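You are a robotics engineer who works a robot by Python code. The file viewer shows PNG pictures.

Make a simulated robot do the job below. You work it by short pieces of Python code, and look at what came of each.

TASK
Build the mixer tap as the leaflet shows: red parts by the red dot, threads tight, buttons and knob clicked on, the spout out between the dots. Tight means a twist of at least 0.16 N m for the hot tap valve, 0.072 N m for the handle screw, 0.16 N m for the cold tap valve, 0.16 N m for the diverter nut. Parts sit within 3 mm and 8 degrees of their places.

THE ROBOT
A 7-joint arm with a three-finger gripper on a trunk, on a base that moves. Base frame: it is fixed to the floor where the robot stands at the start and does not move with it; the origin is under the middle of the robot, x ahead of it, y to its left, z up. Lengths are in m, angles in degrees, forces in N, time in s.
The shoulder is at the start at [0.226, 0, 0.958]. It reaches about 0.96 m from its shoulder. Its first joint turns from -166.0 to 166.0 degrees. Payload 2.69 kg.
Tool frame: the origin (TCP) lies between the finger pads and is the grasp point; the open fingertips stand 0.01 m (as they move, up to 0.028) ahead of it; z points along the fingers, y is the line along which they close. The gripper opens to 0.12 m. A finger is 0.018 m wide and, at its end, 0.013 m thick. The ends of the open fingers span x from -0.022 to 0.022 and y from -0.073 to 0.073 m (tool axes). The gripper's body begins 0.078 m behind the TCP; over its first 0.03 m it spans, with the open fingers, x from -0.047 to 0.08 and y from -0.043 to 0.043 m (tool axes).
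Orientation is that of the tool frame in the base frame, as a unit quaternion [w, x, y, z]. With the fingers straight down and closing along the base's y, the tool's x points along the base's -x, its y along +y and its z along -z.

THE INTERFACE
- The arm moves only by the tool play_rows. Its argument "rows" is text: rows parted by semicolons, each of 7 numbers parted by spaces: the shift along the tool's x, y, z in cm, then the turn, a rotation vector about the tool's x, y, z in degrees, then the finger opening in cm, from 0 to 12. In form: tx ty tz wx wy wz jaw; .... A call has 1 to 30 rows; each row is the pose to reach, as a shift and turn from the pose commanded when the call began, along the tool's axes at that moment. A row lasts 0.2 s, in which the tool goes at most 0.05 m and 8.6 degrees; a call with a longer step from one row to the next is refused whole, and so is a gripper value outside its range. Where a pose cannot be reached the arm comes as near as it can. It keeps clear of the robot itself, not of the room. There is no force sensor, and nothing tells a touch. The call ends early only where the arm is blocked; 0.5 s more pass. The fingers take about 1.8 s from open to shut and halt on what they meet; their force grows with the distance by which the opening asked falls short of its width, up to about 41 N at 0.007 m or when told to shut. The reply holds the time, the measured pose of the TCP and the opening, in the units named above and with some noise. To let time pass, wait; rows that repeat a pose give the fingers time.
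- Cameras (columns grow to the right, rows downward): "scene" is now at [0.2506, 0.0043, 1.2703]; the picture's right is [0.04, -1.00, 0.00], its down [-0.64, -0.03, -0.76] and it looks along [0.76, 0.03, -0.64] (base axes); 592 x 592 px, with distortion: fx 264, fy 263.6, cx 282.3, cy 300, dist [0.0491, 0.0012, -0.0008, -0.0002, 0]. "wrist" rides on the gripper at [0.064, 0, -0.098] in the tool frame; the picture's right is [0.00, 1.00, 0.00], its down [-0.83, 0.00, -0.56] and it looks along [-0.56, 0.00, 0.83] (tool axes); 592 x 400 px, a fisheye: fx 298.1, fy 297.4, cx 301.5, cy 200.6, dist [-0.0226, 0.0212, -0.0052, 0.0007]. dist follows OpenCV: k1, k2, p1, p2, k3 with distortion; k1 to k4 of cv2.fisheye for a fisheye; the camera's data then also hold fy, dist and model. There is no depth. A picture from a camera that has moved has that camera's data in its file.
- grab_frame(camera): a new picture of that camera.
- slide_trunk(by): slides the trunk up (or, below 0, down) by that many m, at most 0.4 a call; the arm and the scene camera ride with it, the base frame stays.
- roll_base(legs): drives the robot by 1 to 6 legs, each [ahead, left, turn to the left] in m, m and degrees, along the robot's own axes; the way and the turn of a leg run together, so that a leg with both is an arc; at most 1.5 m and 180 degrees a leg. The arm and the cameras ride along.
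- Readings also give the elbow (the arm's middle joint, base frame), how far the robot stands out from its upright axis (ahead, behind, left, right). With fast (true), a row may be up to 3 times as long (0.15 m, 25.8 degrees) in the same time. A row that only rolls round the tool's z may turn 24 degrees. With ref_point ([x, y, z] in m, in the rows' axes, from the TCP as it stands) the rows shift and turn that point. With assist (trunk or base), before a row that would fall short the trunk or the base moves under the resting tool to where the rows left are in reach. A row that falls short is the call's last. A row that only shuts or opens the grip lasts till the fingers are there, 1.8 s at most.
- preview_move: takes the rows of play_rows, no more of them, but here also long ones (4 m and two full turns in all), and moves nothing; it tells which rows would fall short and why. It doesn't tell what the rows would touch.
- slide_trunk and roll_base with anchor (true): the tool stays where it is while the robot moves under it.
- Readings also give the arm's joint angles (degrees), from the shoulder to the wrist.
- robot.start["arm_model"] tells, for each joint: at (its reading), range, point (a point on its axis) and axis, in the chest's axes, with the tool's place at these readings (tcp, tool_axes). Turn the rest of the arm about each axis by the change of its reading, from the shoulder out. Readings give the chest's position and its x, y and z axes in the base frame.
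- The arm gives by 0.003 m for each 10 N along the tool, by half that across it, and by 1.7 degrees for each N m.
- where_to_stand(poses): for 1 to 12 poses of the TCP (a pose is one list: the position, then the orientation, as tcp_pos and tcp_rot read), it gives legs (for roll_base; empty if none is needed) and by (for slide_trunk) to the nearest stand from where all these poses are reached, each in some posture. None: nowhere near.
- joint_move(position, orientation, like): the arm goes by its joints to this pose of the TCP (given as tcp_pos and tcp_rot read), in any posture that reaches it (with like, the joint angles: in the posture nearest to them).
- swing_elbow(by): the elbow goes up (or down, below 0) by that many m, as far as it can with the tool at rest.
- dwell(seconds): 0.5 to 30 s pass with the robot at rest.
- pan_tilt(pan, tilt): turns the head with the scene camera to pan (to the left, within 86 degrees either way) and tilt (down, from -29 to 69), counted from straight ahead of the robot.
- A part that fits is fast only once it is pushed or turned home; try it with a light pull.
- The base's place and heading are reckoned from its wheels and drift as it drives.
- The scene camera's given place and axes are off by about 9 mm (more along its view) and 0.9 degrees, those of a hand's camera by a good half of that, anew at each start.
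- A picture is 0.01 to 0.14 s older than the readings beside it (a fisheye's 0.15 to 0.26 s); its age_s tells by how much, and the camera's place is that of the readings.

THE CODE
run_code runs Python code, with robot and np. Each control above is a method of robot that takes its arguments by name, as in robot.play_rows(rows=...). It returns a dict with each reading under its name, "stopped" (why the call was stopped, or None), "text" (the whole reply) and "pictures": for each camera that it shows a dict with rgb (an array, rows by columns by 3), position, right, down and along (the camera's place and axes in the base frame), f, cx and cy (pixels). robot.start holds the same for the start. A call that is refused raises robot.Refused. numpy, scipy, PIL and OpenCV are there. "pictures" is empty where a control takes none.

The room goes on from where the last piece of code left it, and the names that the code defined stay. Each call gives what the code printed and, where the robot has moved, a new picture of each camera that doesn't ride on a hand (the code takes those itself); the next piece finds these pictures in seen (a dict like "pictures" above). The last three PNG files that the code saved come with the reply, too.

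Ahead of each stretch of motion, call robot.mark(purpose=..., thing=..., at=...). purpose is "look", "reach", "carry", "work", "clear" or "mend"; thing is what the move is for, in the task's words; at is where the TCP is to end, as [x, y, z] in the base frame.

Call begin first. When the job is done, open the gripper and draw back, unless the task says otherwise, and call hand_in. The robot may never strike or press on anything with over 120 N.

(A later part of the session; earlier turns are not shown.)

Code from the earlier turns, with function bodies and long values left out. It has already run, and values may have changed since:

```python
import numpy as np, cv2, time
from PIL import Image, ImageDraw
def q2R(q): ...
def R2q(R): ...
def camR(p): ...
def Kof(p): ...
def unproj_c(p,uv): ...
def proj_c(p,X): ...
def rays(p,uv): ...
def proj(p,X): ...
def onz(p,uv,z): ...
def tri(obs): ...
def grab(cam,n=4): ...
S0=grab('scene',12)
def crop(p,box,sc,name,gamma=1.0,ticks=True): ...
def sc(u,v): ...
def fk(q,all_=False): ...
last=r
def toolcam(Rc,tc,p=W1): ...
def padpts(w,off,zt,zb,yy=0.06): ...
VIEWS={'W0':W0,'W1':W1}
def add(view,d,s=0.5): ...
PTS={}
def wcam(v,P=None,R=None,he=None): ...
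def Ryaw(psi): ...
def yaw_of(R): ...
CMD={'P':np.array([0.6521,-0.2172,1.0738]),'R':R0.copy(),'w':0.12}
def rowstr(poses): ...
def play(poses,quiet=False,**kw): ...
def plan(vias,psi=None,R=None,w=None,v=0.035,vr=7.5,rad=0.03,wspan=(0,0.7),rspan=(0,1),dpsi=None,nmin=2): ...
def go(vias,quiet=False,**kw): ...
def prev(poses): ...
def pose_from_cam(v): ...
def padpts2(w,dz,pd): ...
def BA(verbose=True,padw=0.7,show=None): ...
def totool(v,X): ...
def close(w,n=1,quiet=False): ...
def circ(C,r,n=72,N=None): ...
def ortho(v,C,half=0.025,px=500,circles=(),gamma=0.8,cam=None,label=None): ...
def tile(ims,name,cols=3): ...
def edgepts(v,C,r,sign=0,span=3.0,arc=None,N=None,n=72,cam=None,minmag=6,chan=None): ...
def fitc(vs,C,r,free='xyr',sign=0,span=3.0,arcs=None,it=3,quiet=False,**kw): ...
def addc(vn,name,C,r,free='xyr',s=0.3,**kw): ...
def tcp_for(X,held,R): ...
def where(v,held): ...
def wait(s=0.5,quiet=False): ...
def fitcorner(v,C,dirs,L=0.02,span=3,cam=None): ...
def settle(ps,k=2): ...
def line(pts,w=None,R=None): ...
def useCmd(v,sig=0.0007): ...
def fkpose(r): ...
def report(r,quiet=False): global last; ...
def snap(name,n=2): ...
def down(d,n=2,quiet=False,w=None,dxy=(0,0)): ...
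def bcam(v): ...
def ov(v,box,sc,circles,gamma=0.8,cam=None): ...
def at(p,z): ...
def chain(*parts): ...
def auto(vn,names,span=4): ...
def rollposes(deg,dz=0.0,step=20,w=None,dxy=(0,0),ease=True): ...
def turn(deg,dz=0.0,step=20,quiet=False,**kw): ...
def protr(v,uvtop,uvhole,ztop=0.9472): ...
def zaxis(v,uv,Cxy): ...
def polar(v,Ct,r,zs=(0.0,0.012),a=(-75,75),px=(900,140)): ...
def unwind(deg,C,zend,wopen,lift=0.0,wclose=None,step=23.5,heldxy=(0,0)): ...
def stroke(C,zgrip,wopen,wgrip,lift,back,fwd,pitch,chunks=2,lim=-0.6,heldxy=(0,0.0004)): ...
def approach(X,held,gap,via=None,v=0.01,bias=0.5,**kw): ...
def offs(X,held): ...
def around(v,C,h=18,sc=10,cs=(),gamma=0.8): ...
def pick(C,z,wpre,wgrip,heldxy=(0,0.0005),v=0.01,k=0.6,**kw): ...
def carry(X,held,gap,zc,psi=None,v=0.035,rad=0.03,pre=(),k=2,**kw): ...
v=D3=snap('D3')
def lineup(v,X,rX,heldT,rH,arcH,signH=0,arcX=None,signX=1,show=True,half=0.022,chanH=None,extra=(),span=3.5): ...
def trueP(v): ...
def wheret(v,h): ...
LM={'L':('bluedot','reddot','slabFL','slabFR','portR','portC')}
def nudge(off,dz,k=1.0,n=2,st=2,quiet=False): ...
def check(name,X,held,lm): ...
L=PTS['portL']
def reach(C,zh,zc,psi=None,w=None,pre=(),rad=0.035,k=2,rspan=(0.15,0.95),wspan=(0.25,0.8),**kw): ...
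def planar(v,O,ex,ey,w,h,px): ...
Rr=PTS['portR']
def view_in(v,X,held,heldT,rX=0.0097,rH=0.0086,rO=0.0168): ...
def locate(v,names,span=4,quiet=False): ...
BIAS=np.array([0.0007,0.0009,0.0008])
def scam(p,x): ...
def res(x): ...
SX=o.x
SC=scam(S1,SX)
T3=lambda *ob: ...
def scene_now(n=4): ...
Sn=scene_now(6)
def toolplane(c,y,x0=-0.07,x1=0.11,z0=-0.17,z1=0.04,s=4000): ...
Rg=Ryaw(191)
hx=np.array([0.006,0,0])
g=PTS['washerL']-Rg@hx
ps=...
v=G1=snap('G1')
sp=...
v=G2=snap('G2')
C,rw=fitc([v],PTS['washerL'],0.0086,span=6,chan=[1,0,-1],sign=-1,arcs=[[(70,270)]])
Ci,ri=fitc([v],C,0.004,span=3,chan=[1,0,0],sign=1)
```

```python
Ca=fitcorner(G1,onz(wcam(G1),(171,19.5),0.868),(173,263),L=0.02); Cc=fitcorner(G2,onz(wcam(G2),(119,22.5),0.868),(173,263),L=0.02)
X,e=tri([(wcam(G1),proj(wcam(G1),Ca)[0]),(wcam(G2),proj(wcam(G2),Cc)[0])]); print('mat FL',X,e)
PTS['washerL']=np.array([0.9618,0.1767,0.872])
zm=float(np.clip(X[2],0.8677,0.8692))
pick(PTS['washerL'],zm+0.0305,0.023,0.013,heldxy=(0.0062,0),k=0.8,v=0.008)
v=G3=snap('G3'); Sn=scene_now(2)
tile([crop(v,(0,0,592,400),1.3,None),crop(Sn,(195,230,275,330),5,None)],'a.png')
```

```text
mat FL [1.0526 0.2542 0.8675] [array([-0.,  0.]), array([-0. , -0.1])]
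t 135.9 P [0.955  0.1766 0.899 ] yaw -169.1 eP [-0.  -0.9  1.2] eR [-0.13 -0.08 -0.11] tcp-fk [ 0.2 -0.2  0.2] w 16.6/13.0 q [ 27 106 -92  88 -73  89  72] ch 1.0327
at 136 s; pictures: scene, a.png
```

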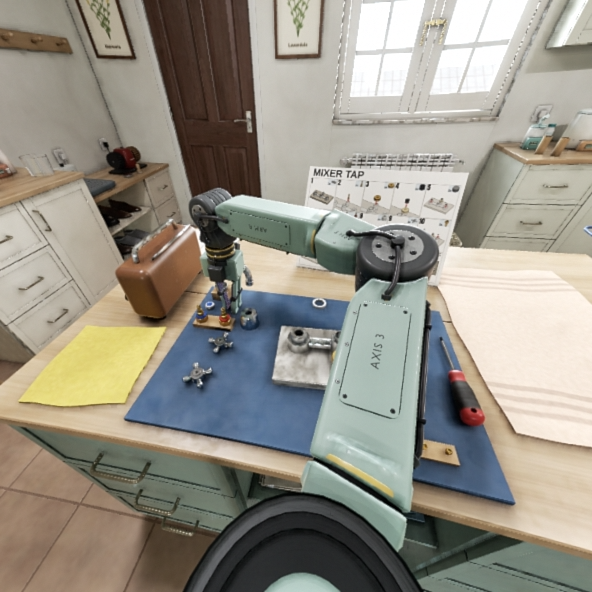

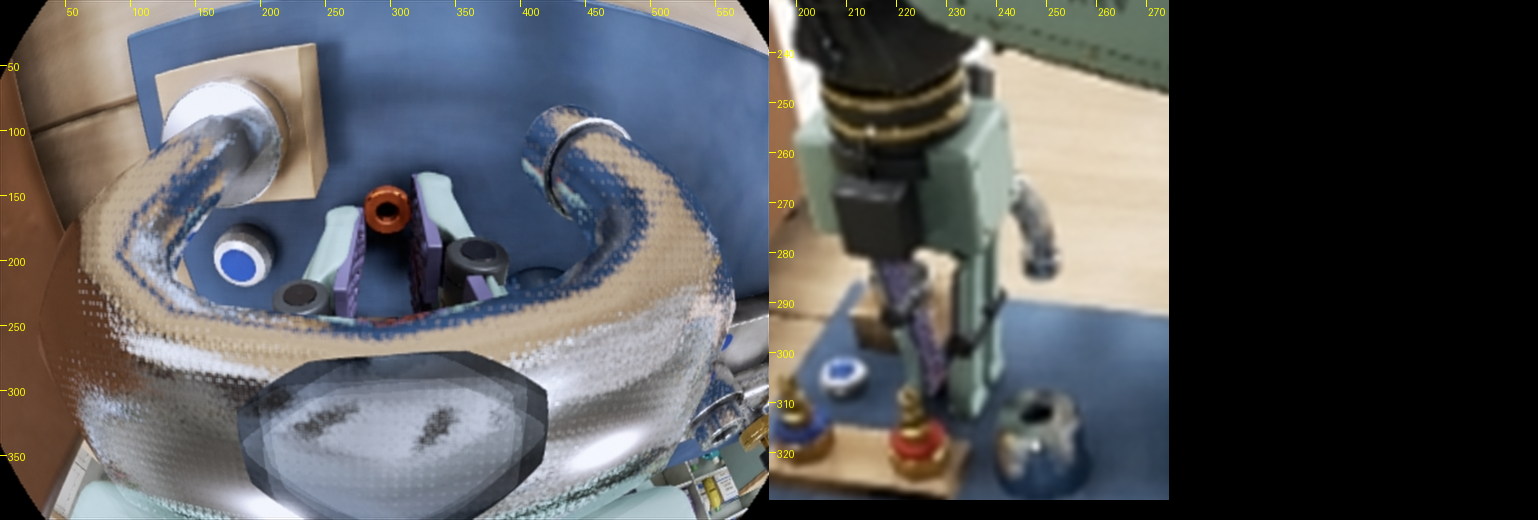

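```python
heldT=np.array([0.0066,0.0002,0.0275]); held=heldT+[0,0,0.0035]
robot.mark(purpose='carry',thing='left red washer',at=list(at(tcp_for(L,held,CMD['R']),0.957)))
BIAS=np.array([0.0003,0.0012,0.0008])
play(carry(L,held,0.03,0.995,rad=0.04))
v=snap('G4'); locate(v,LM['L'])
C,rw=fitc([v],where(v,heldT),0.0086,span=4,chan=[1,0,-1],sign=-1,arcs=[[(110,230)]],free='xy'); Ci,ri=fitc([v],C,0.004,span=3,chan=[1,0,0],sign=1)
print(totool(v,Ci)*1000,totool(v,C)*1000)
tile([ov(v,(260,105,340,190),7,[(L,0.0097),(wheret(v,held),0.0086,'red'),(wheret(v,heldT),0.0086,'yellow'),(L-[0,0,0.017],0.0085,'cyan')],0.5)],'a.png')
```

```text
t 139.0 P [0.8125 0.0021 0.9863] yaw -169.0 eP [ 0.8  1.6 -0.5] eR [-0.12 -0.24  0.01] tcp-fk [-0.8 -0.8  2. ] w 16.6/13.0 q [ 65 111 -71 118 -63  96  69] ch 1.0338
G4 pic pose [0.8126 0.0024 0.9877] dv [0.14 0.32 1.46] [-0.04 -0.02  0.03] res [ 0.6  0.3  0.2 -1.  -0.5 -0.4  0.7  0.4  0.4 -0.2 -1.4  0.6]
fit C [0.8202 0.0005 0.9587] r 8.60 n 25 med px 0.22
fit C [0.8199 0.0008 0.9587] r 3.98 n 70 med px 0.22
[ 7.6108 -0.264  27.4948] [ 8.0016  0.0183 27.4938]
at 139 s; pictures: scene, a.png
```

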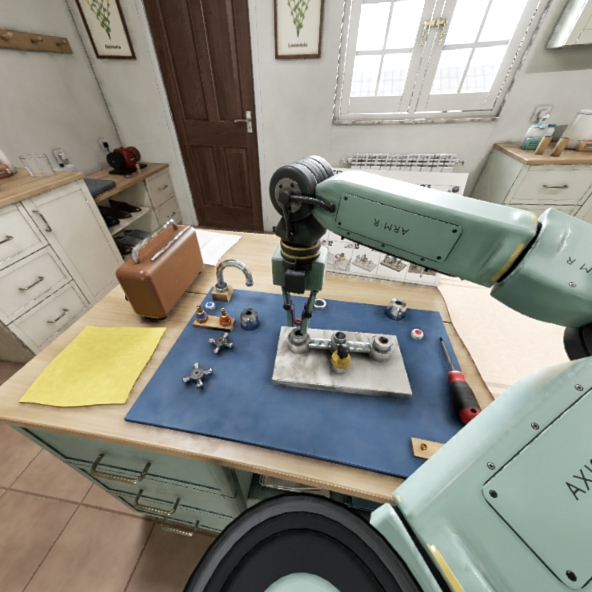

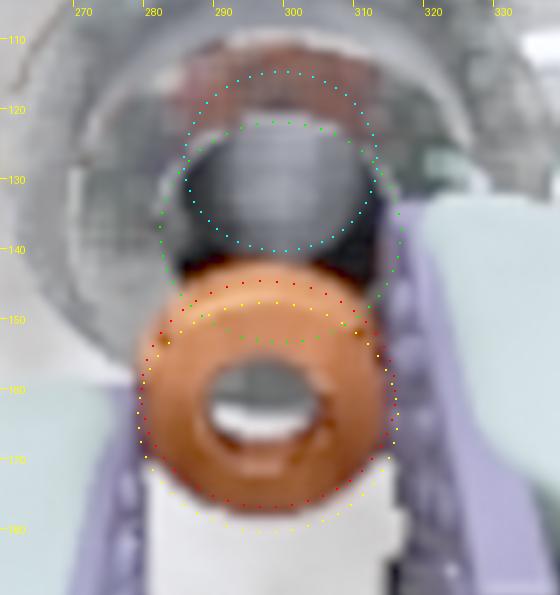

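```python
heldT=np.array([0.0077,-0.0001,0.0277]); held=heldT+[0,0,0.0036]
o=wheret(v,held)-L; print(o*1000)
play(settle(plan([CMD['P']-o+[0,0,0.0015]],v=0.01),2))
def dropin(X,held,heldT,lm,tag,thing,tol=0.0006,zrel=-0.0008,wopen=0.024):
    v,o=check(tag+'a',X,held,lm); names=[tag+'a']
    for i in range(3):
        nudge(o,min(0,zrel-o[2]),k=0.85,n=1,st=2)
        v,o=check(tag+'b',X,held,lm)
        if np.hypot(*o[:2])<tol and o[2]<zrel+0.001:
            robot.mark(purpose='clear',thing=thing,at=list(CMD['P']))
            play(line([CMD['P'],CMD['P'],CMD['P']+[0,0,0.001]],w=wopen)); snap(tag+'c'); break
    tile([view_in(VIEWS[n],X,held,heldT) for n in (tag+'a',tag+'b',tag+'c') if n in VIEWS],'a.png')
dropin(L,held,heldT,LM['L'],'G5','left red washer')
```

```text
[ 1.6065  0.7786 29.8065]
t 140.5 P [ 0.8111 -0.0006  0.9591] yaw -169.1 eP [ 1.  -0.3  0.6] eR [-0.08 -0.16 -0.08] tcp-fk [-0.  -1.8  0.7] w 16.6/13.0 q [ 65 109 -74 120 -66  94  70] ch 1.0312
G5a offset [-0.09 -2.31  1.16] true-cmd [ 0.77 -0.41  0.59]
t 141.2 P [ 0.8114 -0.0003  0.9586] yaw -168.8 eP [ 1.1 -1.9  2.1] eR [-0.39  0.18  0.19] tcp-fk [-0.4 -1.7  0.8] w 16.6/13.0 q [ 65 109 -74 120 -66  94  70] ch 1.0312
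G5b offset [-0.01 -2.27  0.71] true-cmd [ 0.63 -2.12  2.06]
t 141.9 P [0.8106 0.0029 0.9564] yaw -169.0 eP [ 0.4 -0.7  1.4] eR [-0.14 -0.   -0.03] tcp-fk [-0.  -1.   0.9] w 15.9/13.0 q [ 65 109 -74 121 -66  94  70] ch 1.0312
G5b offset [-0.19  1.11 -0.97] true-cmd [ 0.49 -0.76  1.9 ]
t 142.6 P [0.8108 0.0021 0.9567] yaw -168.9 eP [ 0.4 -0.4  1.7] eR [-0.06  0.19  0.05] tcp-fk [-0.3 -0.2  0.6] w 15.9/13.0 q [ 65 109 -74 121 -66  94  70] ch 1.0312
G5b offset [-0.19  1.14 -1.  ] true-cmd [0.22 0.14 1.86]
at 143 s; pictures: scene, a.png
```

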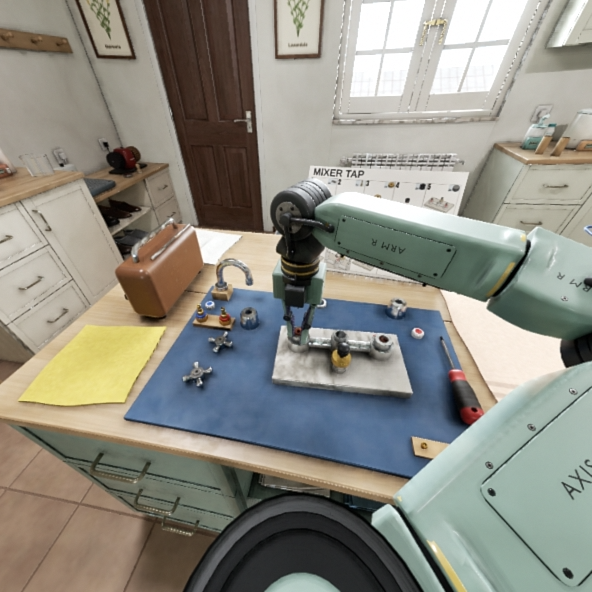

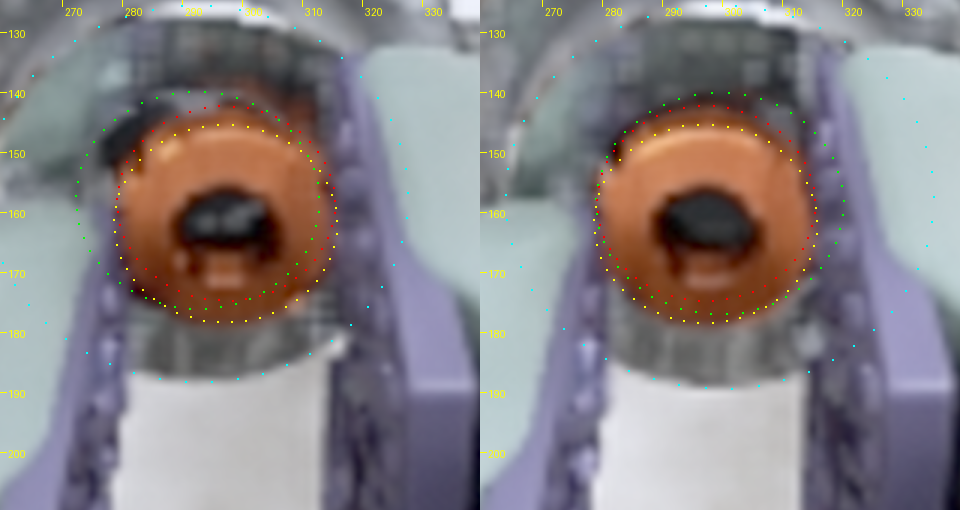

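```python
o=wheret(VIEWS['G5b'],held)-L
nudge(o,0.0015,k=1.0,n=1,st=2)
v,o=check('G6',L,held,LM['L'])
if np.hypot(*o[:2])<0.0008:
    robot.mark(purpose='clear',thing='left red washer',at=list(CMD['P']))
    play(line([CMD['P'],CMD['P'],CMD['P']+[0,0,0.001]],w=0.024)); snap('G7')
tile([view_in(VIEWS[n],L,held,heldT) for n in ('G6','G7') if n in VIEWS],'a.png')
```

```text
t 143.3 P [0.8106 0.0024 0.9568] yaw -169.0 eP [0.  0.9 0.3] eR [0.05 0.01 0.03] tcp-fk [-0.  -0.8  0.6] w 15.9/13.0 q [ 65 109 -74 121 -66  94  70] ch 1.0311
G6 offset [-0.12  0.96 -0.83] true-cmd [0.18 1.03 0.55]
at 143 s; pictures: scene, a.png
```

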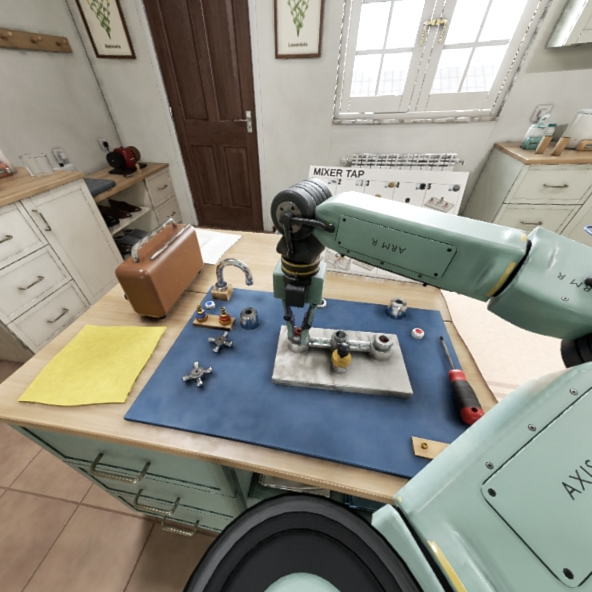

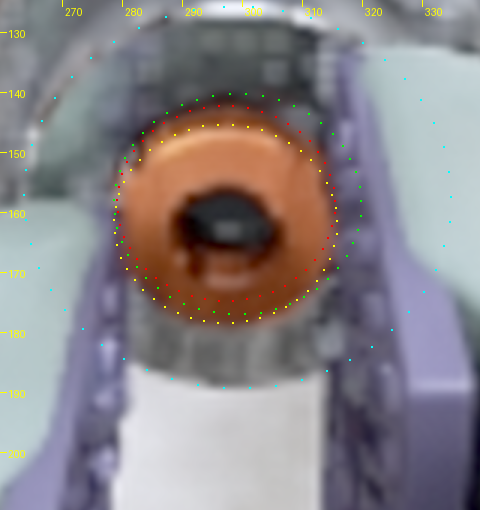

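```python
nudge(np.array([0,0.0016]),0.0003,k=1.0,n=1,st=2)
v,o=check('G6',L,held,LM['L'])
if np.hypot(*o[:2])<0.0008:
    robot.mark(purpose='clear',thing='left red washer',at=list(CMD['P']))
    play(line([CMD['P'],CMD['P'],CMD['P']+[0,0,0.001]],w=0.024)); snap('G7')
tile([view_in(VIEWS[n],L,held,heldT) for n in ('G6','G7') if n in VIEWS],'a.png')
```

```text
t 144.1 P [0.8104 0.0013 0.9567] yaw -169.0 eP [-0.2  1.5 -0.1] eR [-0.05 -0.02  0.03] tcp-fk [-0.3 -1.2  2.3] w 15.9/13.0 q [ 65 109 -74 121 -66  94  70] ch 1.0310
G6 offset [-0.02  0.28 -0.74] true-cmd [0.31 1.96 0.35]
t 145.3 P [0.8103 0.0006 0.9573] yaw -169.0 eP [-0.3  0.7 -0.5] eR [-0.09  0.02  0.  ] tcp-fk [-0.3 -0.9  2. ] w 23.7/24.0 q [ 65 109 -74 121 -66  94  70] ch 1.0310
at 145 s; pictures: scene, a.png
```

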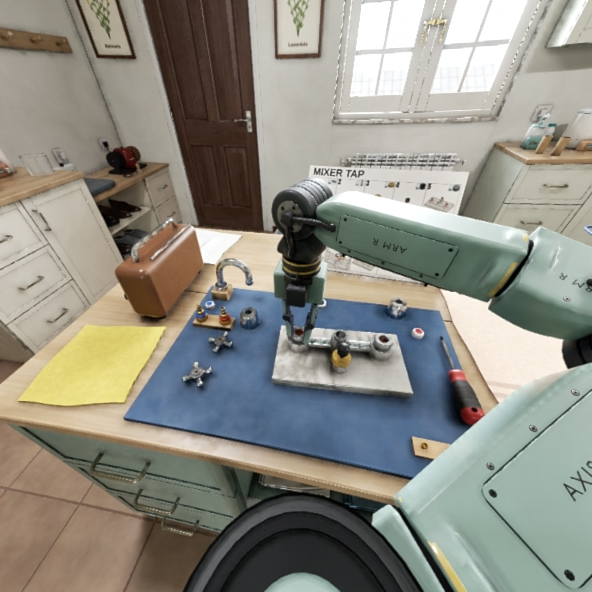

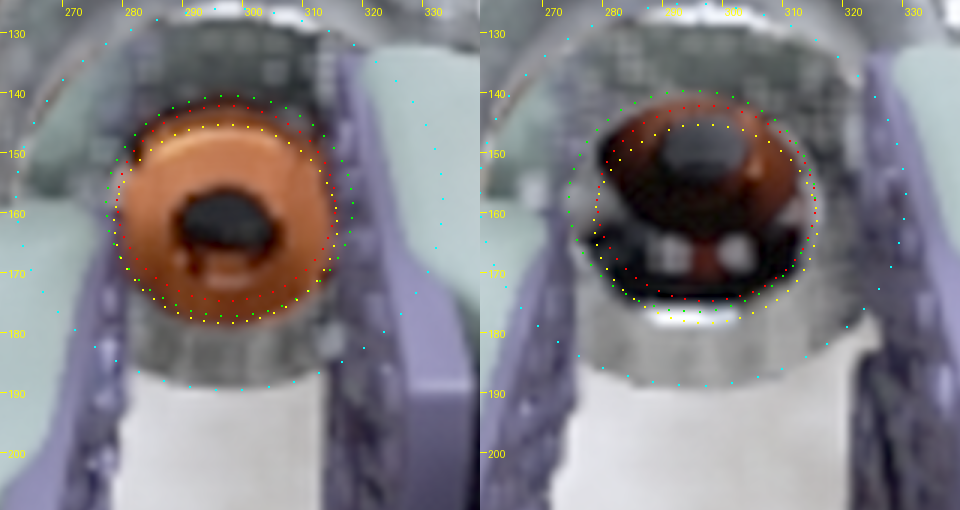

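```python
G7=VIEWS['G7']; locate(G7,LM['L']); F5=VIEWS['F5']; locate(F5,LM['R'])
tile([ov(v,(265,130,335,200),6,[(X,0.0097),(X-[0,0,0.0125],0.0086,'cyan'),(X-[0,0,0.0125],0.004,'cyan')],0.45) for v,X in ((G7,L),(F5,Rr))],'a.png')
locate(G1,('bluedot','slabFL','slabNL','portL')); 
tile([crop(G1,(285,165,345,250),8,None),crop(D3,(0,5,100,75),9,None)],'b.png')
crop(VIEWS['G4'],(0,0,200,140),6,'c.png')
```

```text
G7 pic pose [0.8109 0.0006 0.957 ] dv [ 0.66  0.04 -0.29] [-0.08  0.   -0.05] res [ 0.6 -0.2 -0.  -0.1 -0.4  0.6  0.3  0.7  0.9  1.6 -1.6 -5.1]
F5 pic pose [ 0.805  -0.1696  0.9566] dv [ 0.25  0.64 -0.88] [-0.02  0.01 -0.  ] res [-0.3  0.6 -0.2  0.7  1.1 -1. ]
G1 pic pose [0.9551 0.1799 0.9842] dv [ 0.44  0.42 -0.01] [0.01 0.   0.01] res [-0.7 -0.8  0.2  0.1 -0.2  0.1  0.6  0.6]
at 145 s; pictures: a.png, b.png, c.png
```

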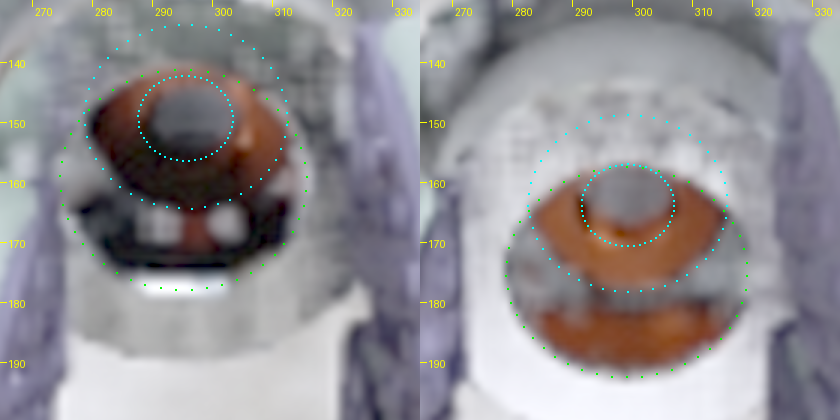

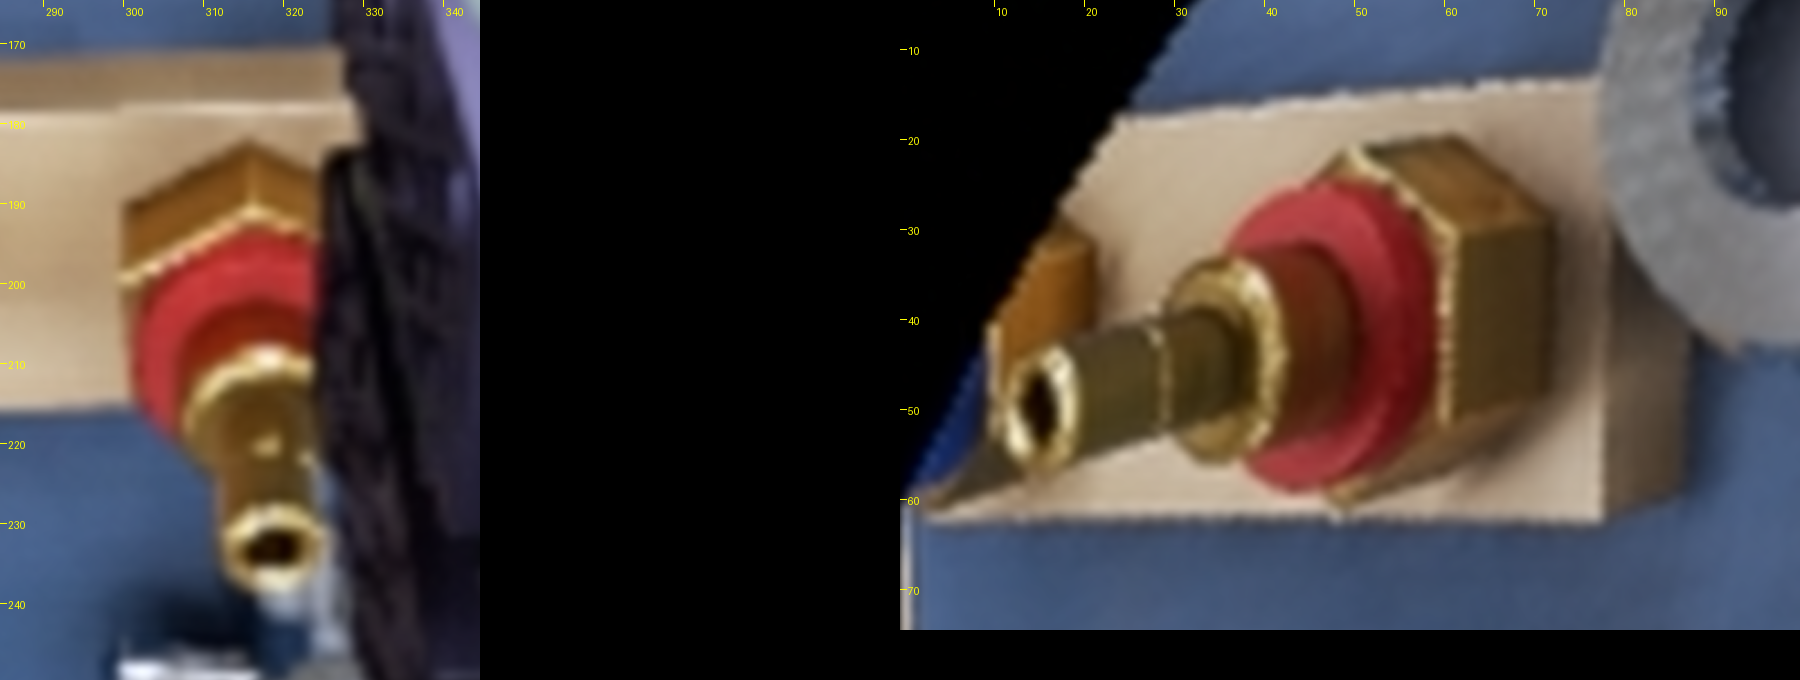

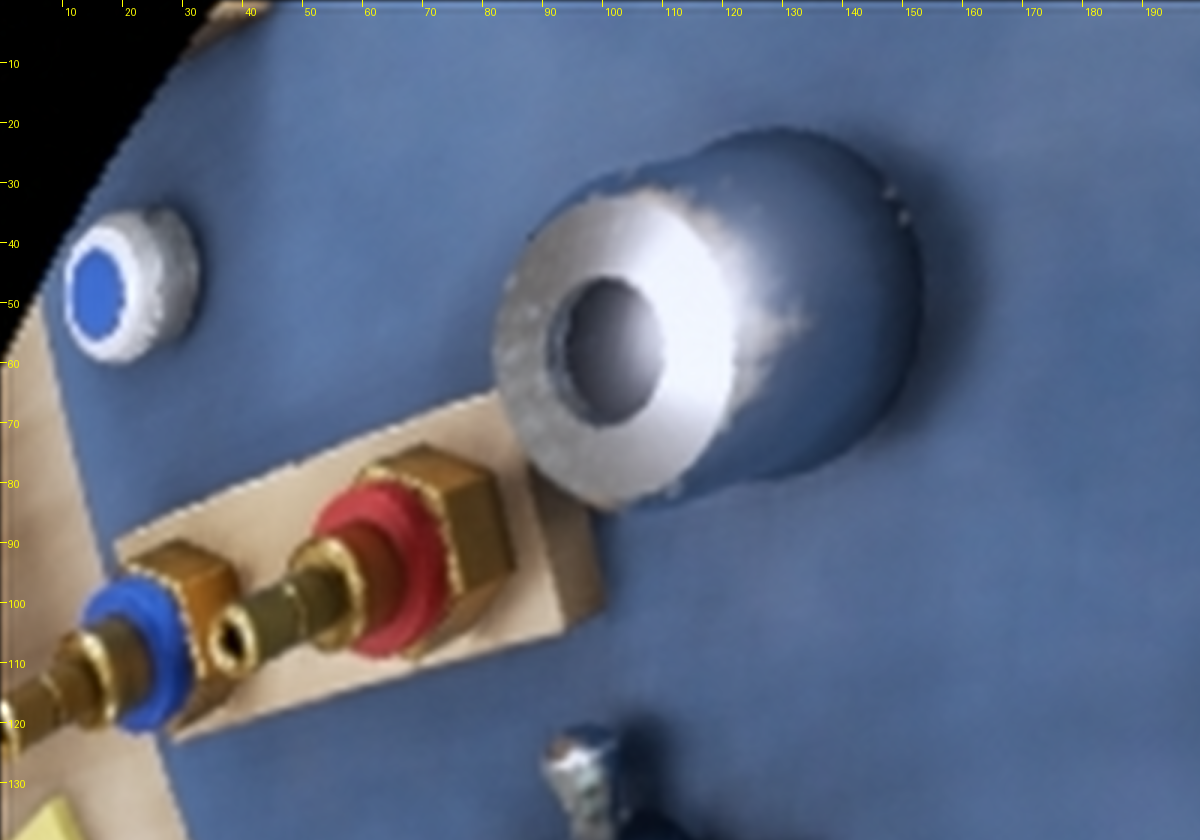

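```python
G4=VIEWS['G4']
print('v0 top',T3((G1,(316.3,191)),(D3,(49.5,21.5)),(G4,(60,78))),'bot',T3((G1,(316,182.3)),(D3,(61,19.3)),(G4,(71,73.7))))
print('v1 top',T3((D3,(61,30.5)),(G4,(71.5,82))),T3((D3,(72,28.5)),(G4,(82,78))))
print('sp top',T3((G1,(318.7,233)),(D3,(15,49.7)),(G4,(38,106.3))))
print('neck top',T3((G1,(317.7,218.5)),(D3,(35,44.7)),(G4,(54,98.5))))
print('blue',T3((SC,(198,306.3)),(G4,(-0.5,121))), T3((SC,(200.7,314)),(G4,(22,108.5))))
def hexpts(C,af,ang): 
    a=np.radians(ang+60*np.arange(7)); r=af/np.sqrt(3); return np.array(C)+r*np.c_[np.cos(a),np.sin(a),0*a]
def wire(v,box,sc,circles=(),polys=(),gamma=0.8,cam=None):
    im=ov(v,box,sc,circles,gamma,cam); d=ImageDraw.Draw(im); c=cam or bcam(v)
    for Pw in polys:
        Q=np.concatenate([np.linspace(Pw[i],Pw[i+1],7) for i in range(len(Pw)-1)])
        for u in proj(c,Q):
            a,b=(u[0]-int(box[0])+.5)*sc-.5,(u[1]-int(box[1])+.5)*sc-.5; d.rectangle([a-1,b-1,a+1,b+1],fill='cyan')
    return im
```

```text
v0 top (array([0.9045, 0.1761, 0.8921]), [array([-0.1,  0.1]), array([-0.3, -0.2]), array([ 0.3, -0. ])]) bot (array([0.9046, 0.1757, 0.8792]), [array([ 0.1, -0.1]), array([0.7, 0.1]), array([-0.7,  0.2])])
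v1 top (array([0.8956, 0.1561, 0.9017]), [array([-0.6, -0.2]), array([0.5, 0. ])]) (array([0.895 , 0.149 , 0.8975]), [array([0.3, 0.1]), array([-0.3, -0. ])])
sp top (array([0.8911, 0.178 , 0.9243]), [array([ 0., -0.]), array([ 0. , -0.5]), array([0.1, 0.5])])
neck top (array([0.8905, 0.1776, 0.9064]), [array([ 0.4, -0.9]), array([-0. , -0.1]), array([-0.3,  0.9])])
blue (array([0.8998, 0.2398, 0.9212]), [array([-0.2, -0.4]), array([ 1.1, -0. ])]) (array([0.9003, 0.2388, 0.8937]), [array([0.1, 0.1]), array([-0.3,  0. ])])
at 145 s; pictures: none, as the robot has not moved
```

```python
def valve_model(C,ang,z0=0.8795,af=0.0238):
    C=np.array(C)
    return dict(circles=[(at(C,z0+0.0448),0.0041),(at(C,z0+0.0448),0.002),(at(C,z0+0.026),0.0072),(at(C,z0+0.0158),0.0112,'red')],polys=[hexpts(at(C,z0),af,ang),hexpts(at(C,z0+0.0125),af,ang)])
RV=np.array([0.8909,0.1779,0]); BV=np.array([0.8995,0.2385,0])
m=valve_model(RV,-7.5); mb=valve_model(BV,-7.5); mm=dict(circles=m['circles']+mb['circles'],polys=m['polys']+mb['polys'])
tile([wire(G1,(285,165,345,250),7,**m),wire(D3,(0,5,80,75),8,**m),wire(G4,(0,65,90,135),8,**mm)],'a.png')
```

```text
at 145 s; pictures: none, as the robot has not moved
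```

View /workdir/runs/start0/a.png

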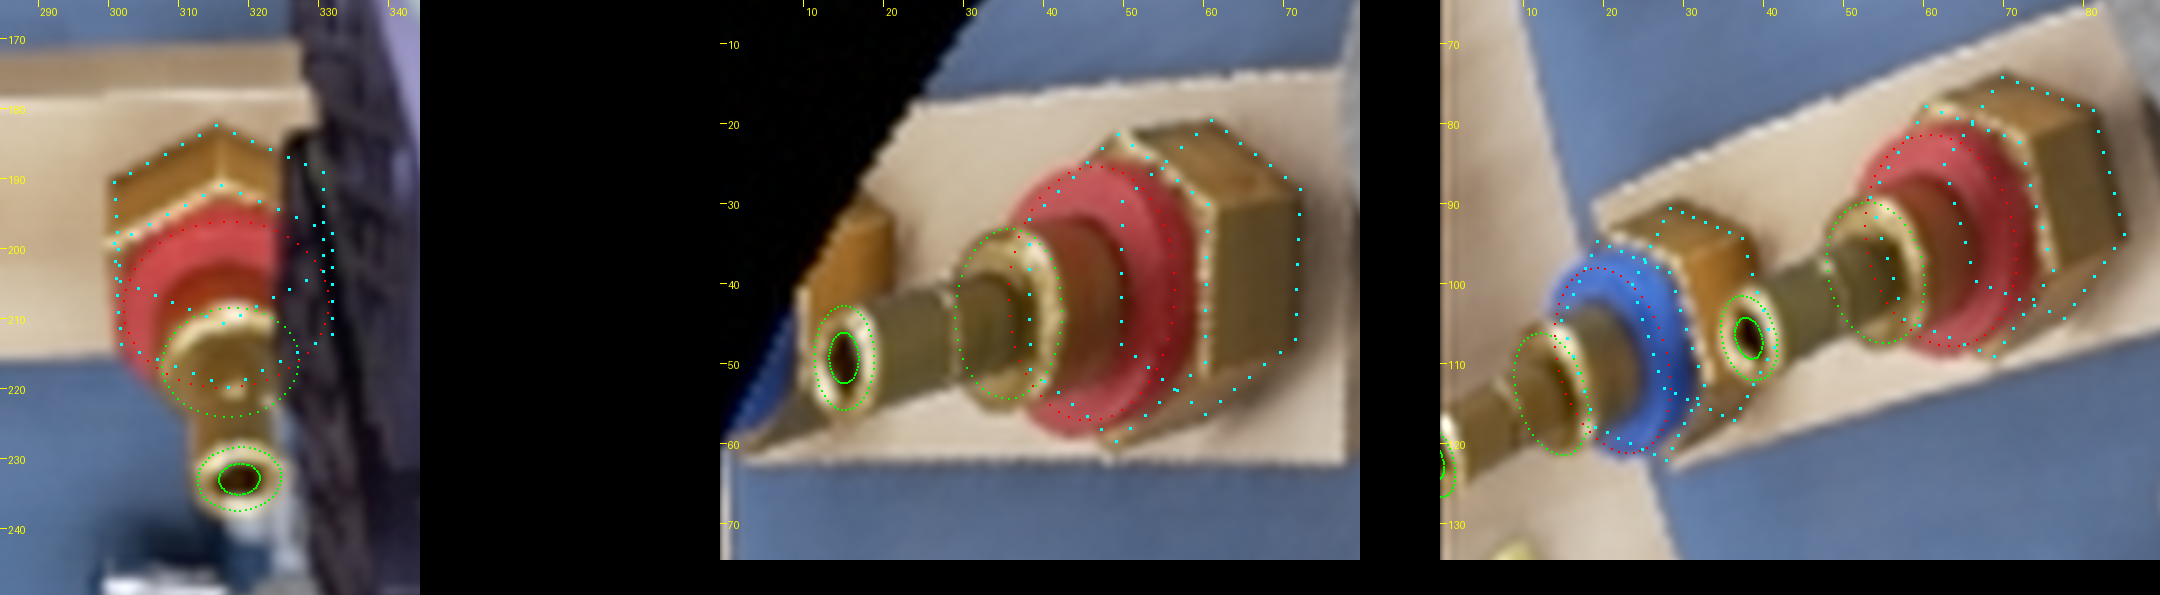

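```python
_n=[0]
def save(ims,cols=3):
    _n[0]+=1; tile(ims if isinstance(ims,list) else [ims],'p%d.png'%_n[0],cols)
def valve_model(C,ang,z0=0.8795,af=0.0246):
    C=np.array(C)
    return dict(circles=[(at(C,z0+0.0448),0.0041),(at(C,z0+0.0448),0.002),(at(C,z0+0.026),0.0073),(at(C,z0+0.0155),0.0118,'red')],polys=[hexpts(at(C,z0),af,ang),hexpts(at(C,z0+0.0125),af,ang)])
BV=np.array([0.9000,0.2378,0.8795])
robot.mark(purpose='reach',thing='cold (blue) tap valve',at=list(at(BV,0.9125)))
BIAS=np.array([0.0003,0.0003,0.0005])
ps=reach(BV,0.945,1.0,psi=67.5,w=0.038,rad=0.04,rspan=(0.05,0.9)); prev(ps); play(ps)
v=V1=snap('V1')
C,r_=fitc([v],at(BV,0.895),0.0118,span=4,chan=[-1,0,1],sign=-1,arcs=[[(40,185)]],free='xy'); Ct,_=fitc([v],at(BV,0.9243),0.002,sign=1,span=3)
save([wire(v,(250,110,350,230),6,**valve_model(BV,-7.5)),crop(v,(0,0,592,400),1.3,None)])
```

```text
every row is in reach
t 151.4 P [0.9012 0.238  0.943 ] yaw 67.7 eP [ 1.5  0.5 -1.5] eR [0.12 0.08 0.17] tcp-fk [-0.3 -0.7  1.8] w 37.7/38.0 q [ 21 101 -79  92 -78 100 -39] ch 1.0322
fit C [0.8991 0.2382 0.895 ] r 11.80 n 30 med px 0.32
fit C [0.8997 0.2374 0.9243] r 2.76 n 70 med px 0.23
at 151 s; pictures: scene, p1.png
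```

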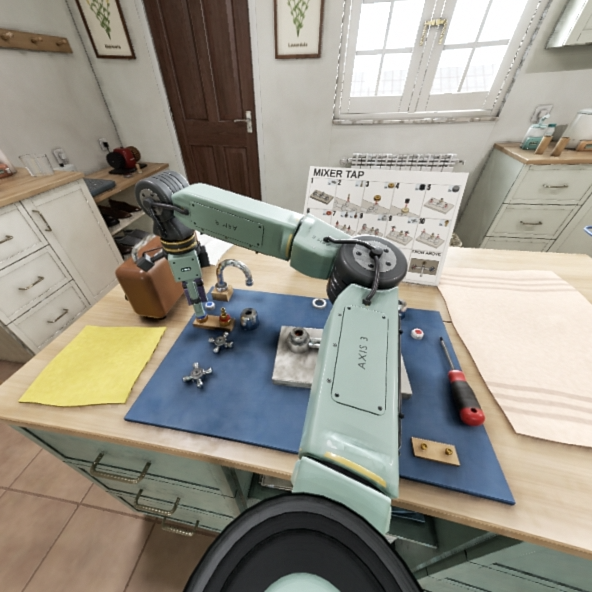

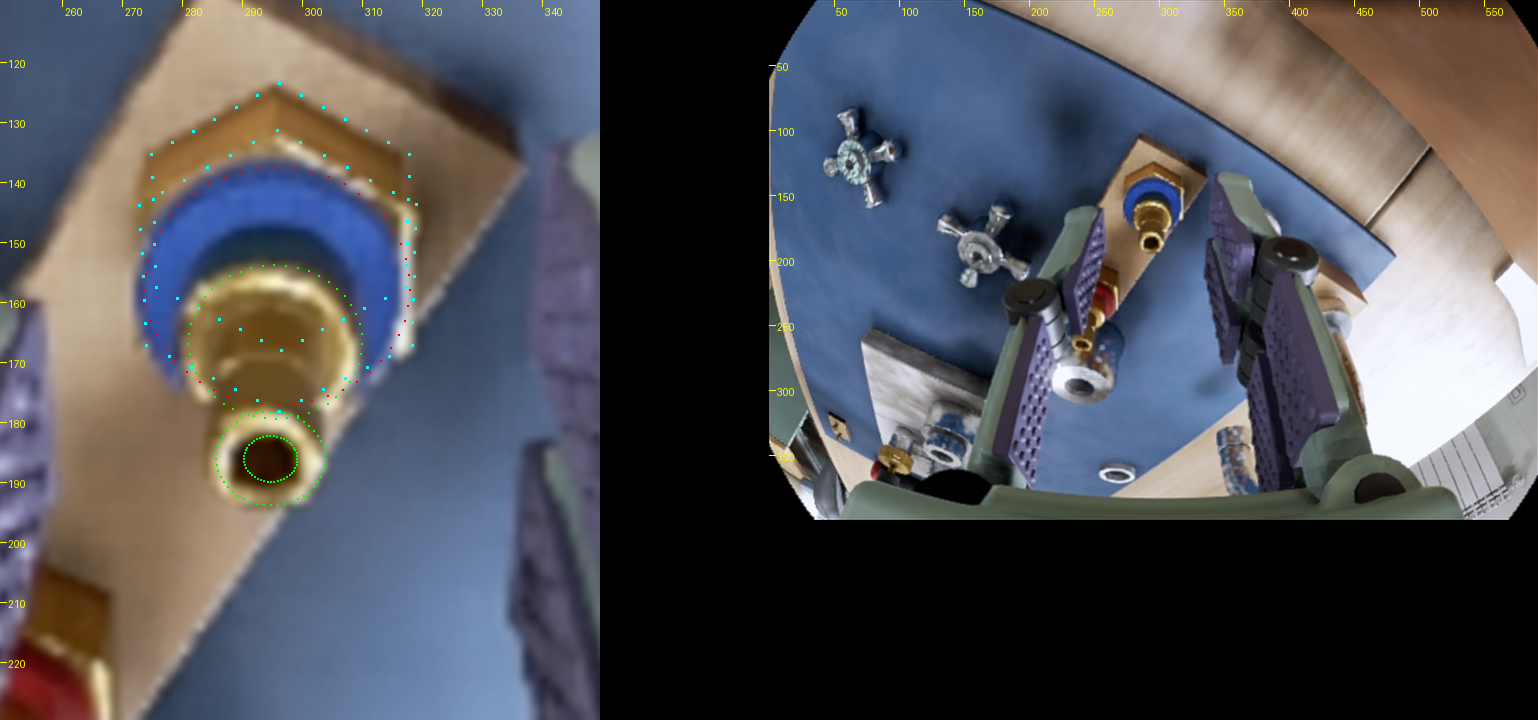

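```python
print(onz(wcam(V1),[(400,2),(470,62),(540,127)],0.87)); print(onz(bcam(G1),[(93,3),(118,100),(137,195)],0.87))
P,R=V1['P'],V1['R']; print([P+R@np.array(c)*1e-3 for c in ((88,17,-124),(88,-17,-124),(70,17,-92))])
```

```text
[[0.9192 0.3398 0.87  ]
 [0.9755 0.3317 0.87  ]
 [1.059  0.3279 0.87  ]]
[[1.0931 0.3137 0.87  ]
 [1.008  0.3185 0.87  ]
 [0.9188 0.3419 0.87  ]]
[array([0.8838, 0.3258, 1.0671]), array([0.8523, 0.3129, 1.0671]), array([0.8905, 0.3092, 1.035 ])]
at 151 s; pictures: none, as the robot has not moved
```

```python
Sn=scene_now(3)
save([crop(Sn,(105,205,215,330),5,None),crop(G1,(0,150,160,340),3.5,None),crop(V1,(370,0,592,200),3,None)])
```

```text
at 151 s; pictures: p2.png
```

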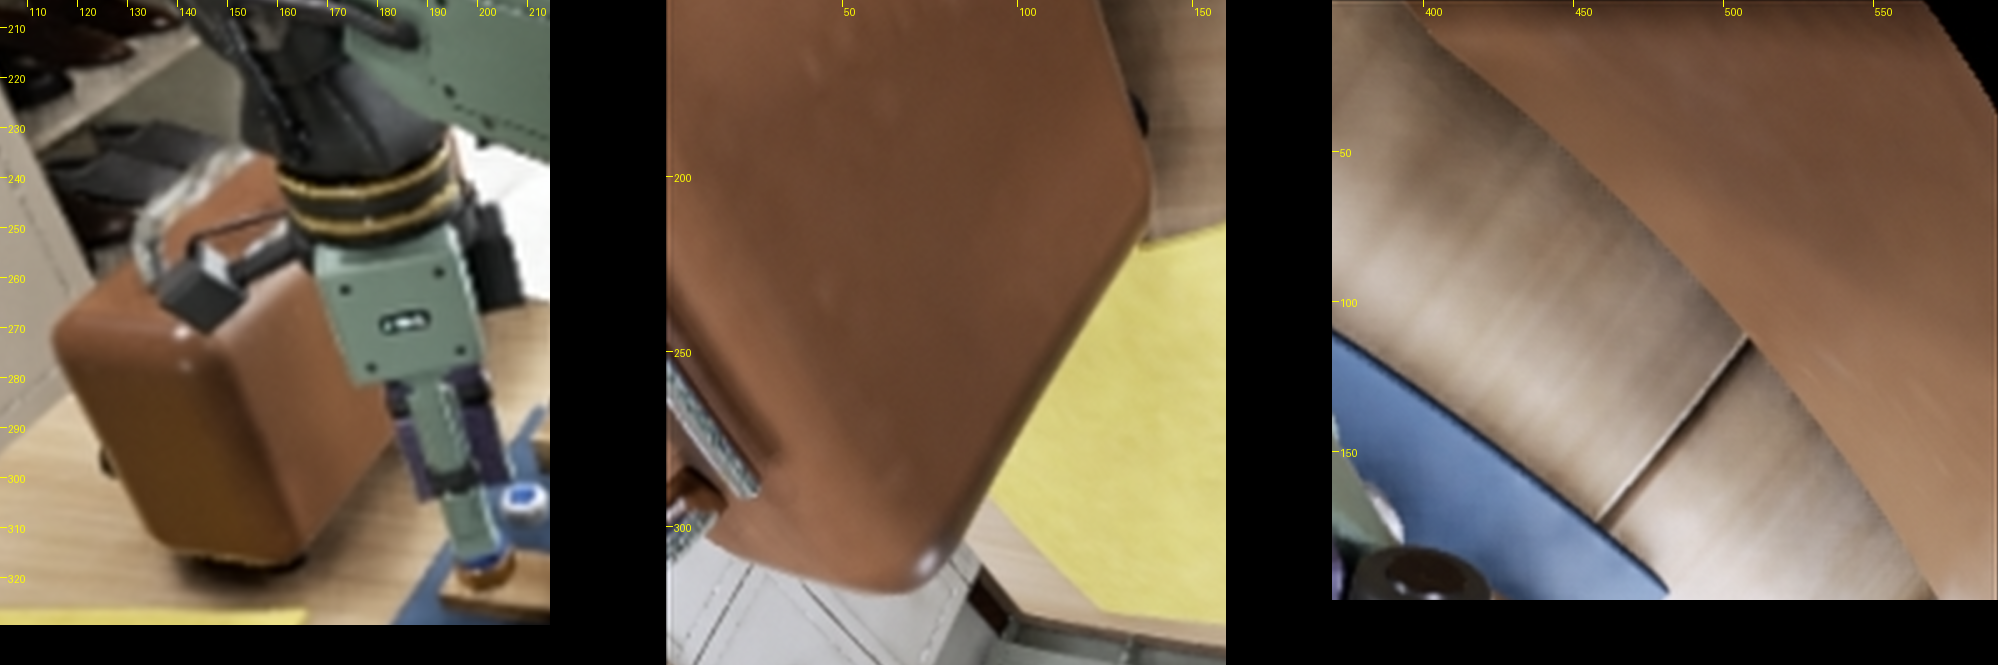

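```python
b=T3((SC,(165,315)),(G1,(137,208))); t=T3((SC,(146.5,274)),(G1,(76,312))); print(b,t)
```

```text
(array([0.911 , 0.3381, 0.8794]), [array([-1. , -0.6]), array([ 2.5, -1.2])]) (array([0.9115, 0.338 , 1.0015]), [array([0.4, 0.5]), array([-1.5,  0.9])])
at 151 s; pictures: none, as the robot has not moved
```

```python
BV=np.array([0.8995,0.2378,0.8795])
pick(BV,0.9122,0.033,0.0185,heldxy=(0,0),k=0.5)
v=V2=snap('V2')
Ct,_=fitc([v],at(BV,0.9243),0.0027,sign=1,span=3); C,r_=fitc([v],at(Ct,0.895),0.0118,span=3,chan=[-1,0,1],sign=-1,arcs=[[(60,165)]],free='xy'); print(totool(v,Ct)*1000,totool(v,C)*1000)
save([wire(v,(250,130,350,260),5,**valve_model(Ct,-7.5))])
```

```text
t 153.8 P [0.8995 0.2385 0.9115] yaw 67.6 eP [ 0.7  0.9 -1.5] eR [0.15 0.02 0.06] tcp-fk [-0.4 -2.2  1.3] w 25.2/18.5 q [ 21  99 -82  94 -80  98 -38] ch 1.0322
fit C [0.8997 0.2376 0.9243] r 3.02 n 72 med px 0.35
fit C [0.8989 0.239  0.895 ] r 11.80 n 21 med px 0.28
[ -0.8969  -0.1605 -12.7997] [ 0.6763 -0.2944 16.5014]
at 154 s; pictures: scene, p3.png
```

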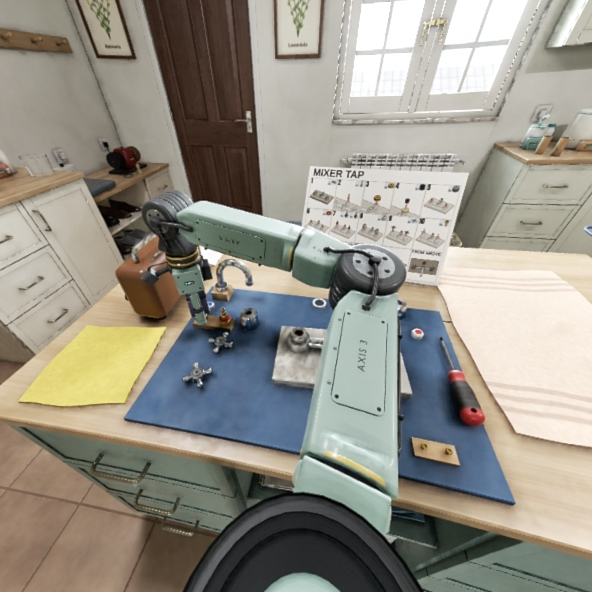

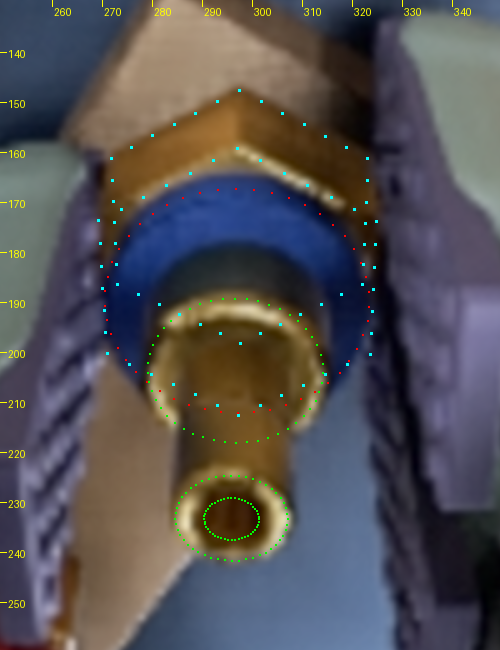

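```python
heldV=np.array([-0.0008,-0.00015,0.032]); held=heldV+[0,0,0.011]
robot.mark(purpose='carry',thing='cold (blue) tap valve',at=list(at(L,0.963)))
BIAS=np.array([0.0003,0.0012,0.0005])
ps=carry(L,held,0.005,0.995,psi=-42,rad=0.04,rspan=(0.2,0.95)); prev(ps); play(ps)
v=V3=snap('V3'); locate(v,('slabNL','portC','bluedot'))
def valve_held(v,h,ang=0):
    P,R=trueP(v); C=P+R@h; return valve_model(C,180-yaw_of(R)+ang,z0=C[2])
m=valve_held(v,heldV); m['circles']+=[(L,0.0097,'yellow'),(L,0.0166,'yellow'),(wheret(v,held),0.0086,'magenta')]
print((wheret(v,held)-L)*1000)
save([wire(v,(250,120,350,250),5,**m),crop(v,(0,0,592,400),1.3,None)])
```

```text
every row is in reach
t 159.9 P [ 0.8178 -0.0021  0.9736] yaw -41.8 eP [ 0.3 -0.6 -0.4] eR [ 0.05 -0.1   0.18] tcp-fk [-0.6 -0.6  1.8] w 25.2/18.5 q [  62  103  -69  118  -68  102 -161] ch 1.0317
lost bluedot
V3 pic pose [ 0.8168 -0.0019  0.9739] dv [-1.    0.25  0.28] [-0.    0.01  0.02] res [ 0.5 -0.5 -0.   0.1]
[-0.9071 -1.5775  4.3435]
at 160 s; pictures: scene, p4.png
```

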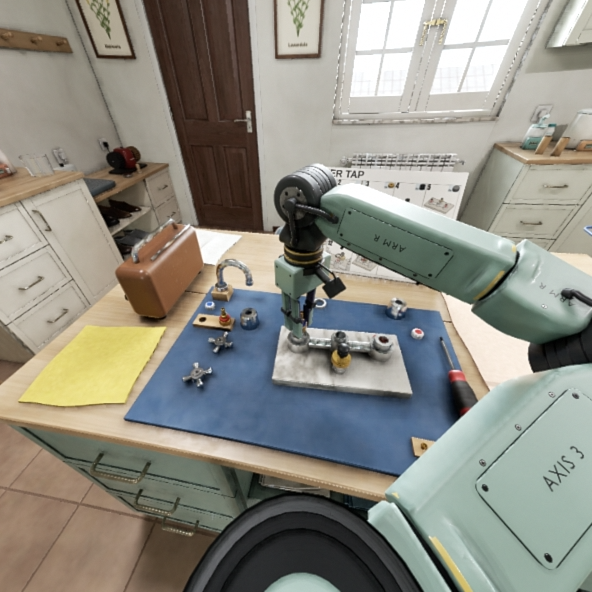

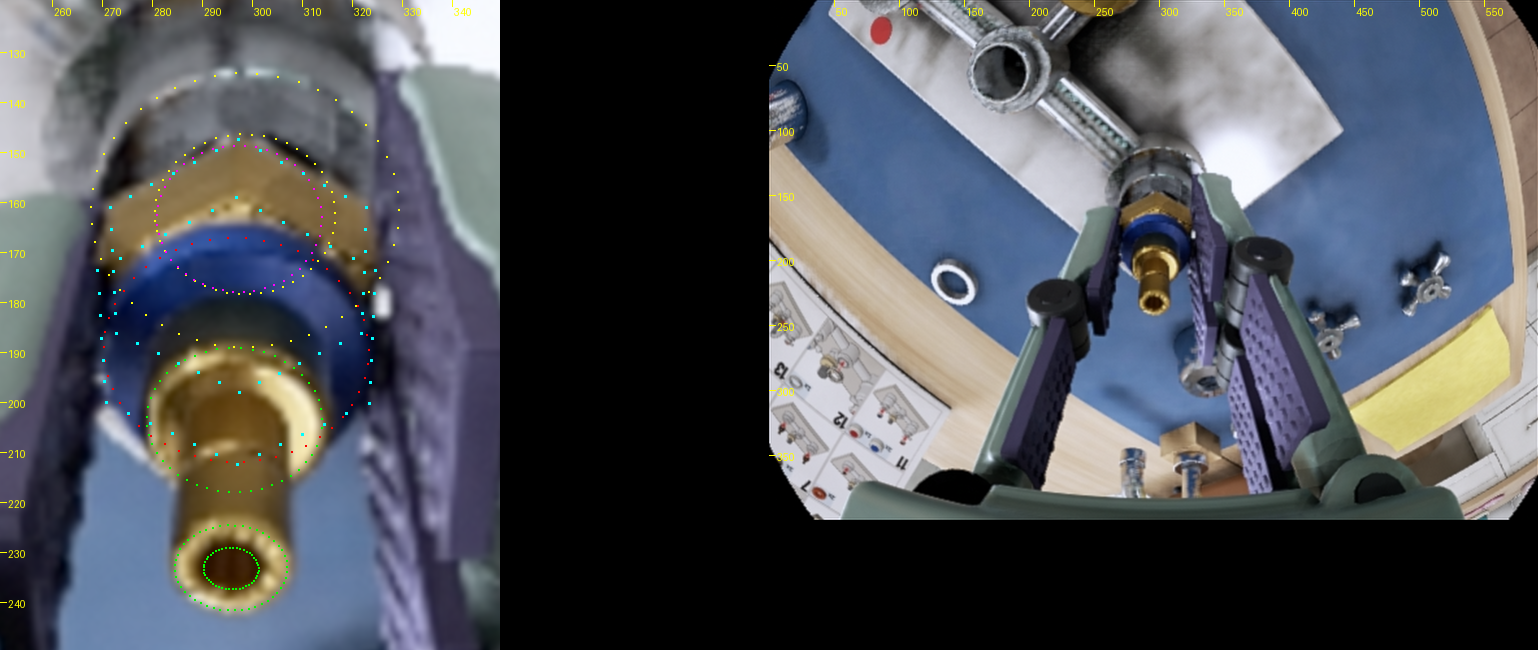

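```python
LM['L2']=('slabNL','portC','reddot',('portL',0.0166,[(-45,45)]))
locate(V3,LM['L2']); o=wheret(V3,held)-L; print(o*1000)
nudge(o,-0.003,k=1.0,n=2,st=2)
v,o=check('V4',L,held,LM['L2'])
if np.hypot(*o[:2])<0.0009:
    r=down(0.009,4,dxy=(-o[0]*0.7,-o[1]*0.7)); print('hex bottom above rim',(r['P'][2]-0.032-L[2])*1000)
```

```text
V3 pic pose [ 0.8167 -0.0019  0.9739] dv [-1.08  0.18  0.31] [-0.06  0.    0.02] res [ 0.7 -0.1  0.6  0.9 -1.5 -0.2 -0.3 -0.7]
[-0.9794 -1.6977  4.368 ]
t 160.8 P [ 0.8183 -0.0001  0.9694] yaw -41.8 eP [-0.2 -0.3 -1.7] eR [-0.02 -0.06  0.18] tcp-fk [-1.  -1.6  1.4] w 25.2/18.5 q [  62  103  -70  118  -69  101 -161] ch 1.0318
V4 offset [0.22 0.01 0.04] true-cmd [-0.48 -0.48 -1.46]
t 161.8 P [ 0.8188 -0.0003  0.9652] yaw -41.8 eP [ 0.5 -0.6  3.2] eR [-0.01  0.03  0.15] tcp-fk [-0.1 -2.  -0.1] w 25.2/18.5 q [  62  102  -70  119  -69  101 -161] ch 1.0331
hex bottom above rim 6.6605547310348845
at 162 s; pictures: scene
```

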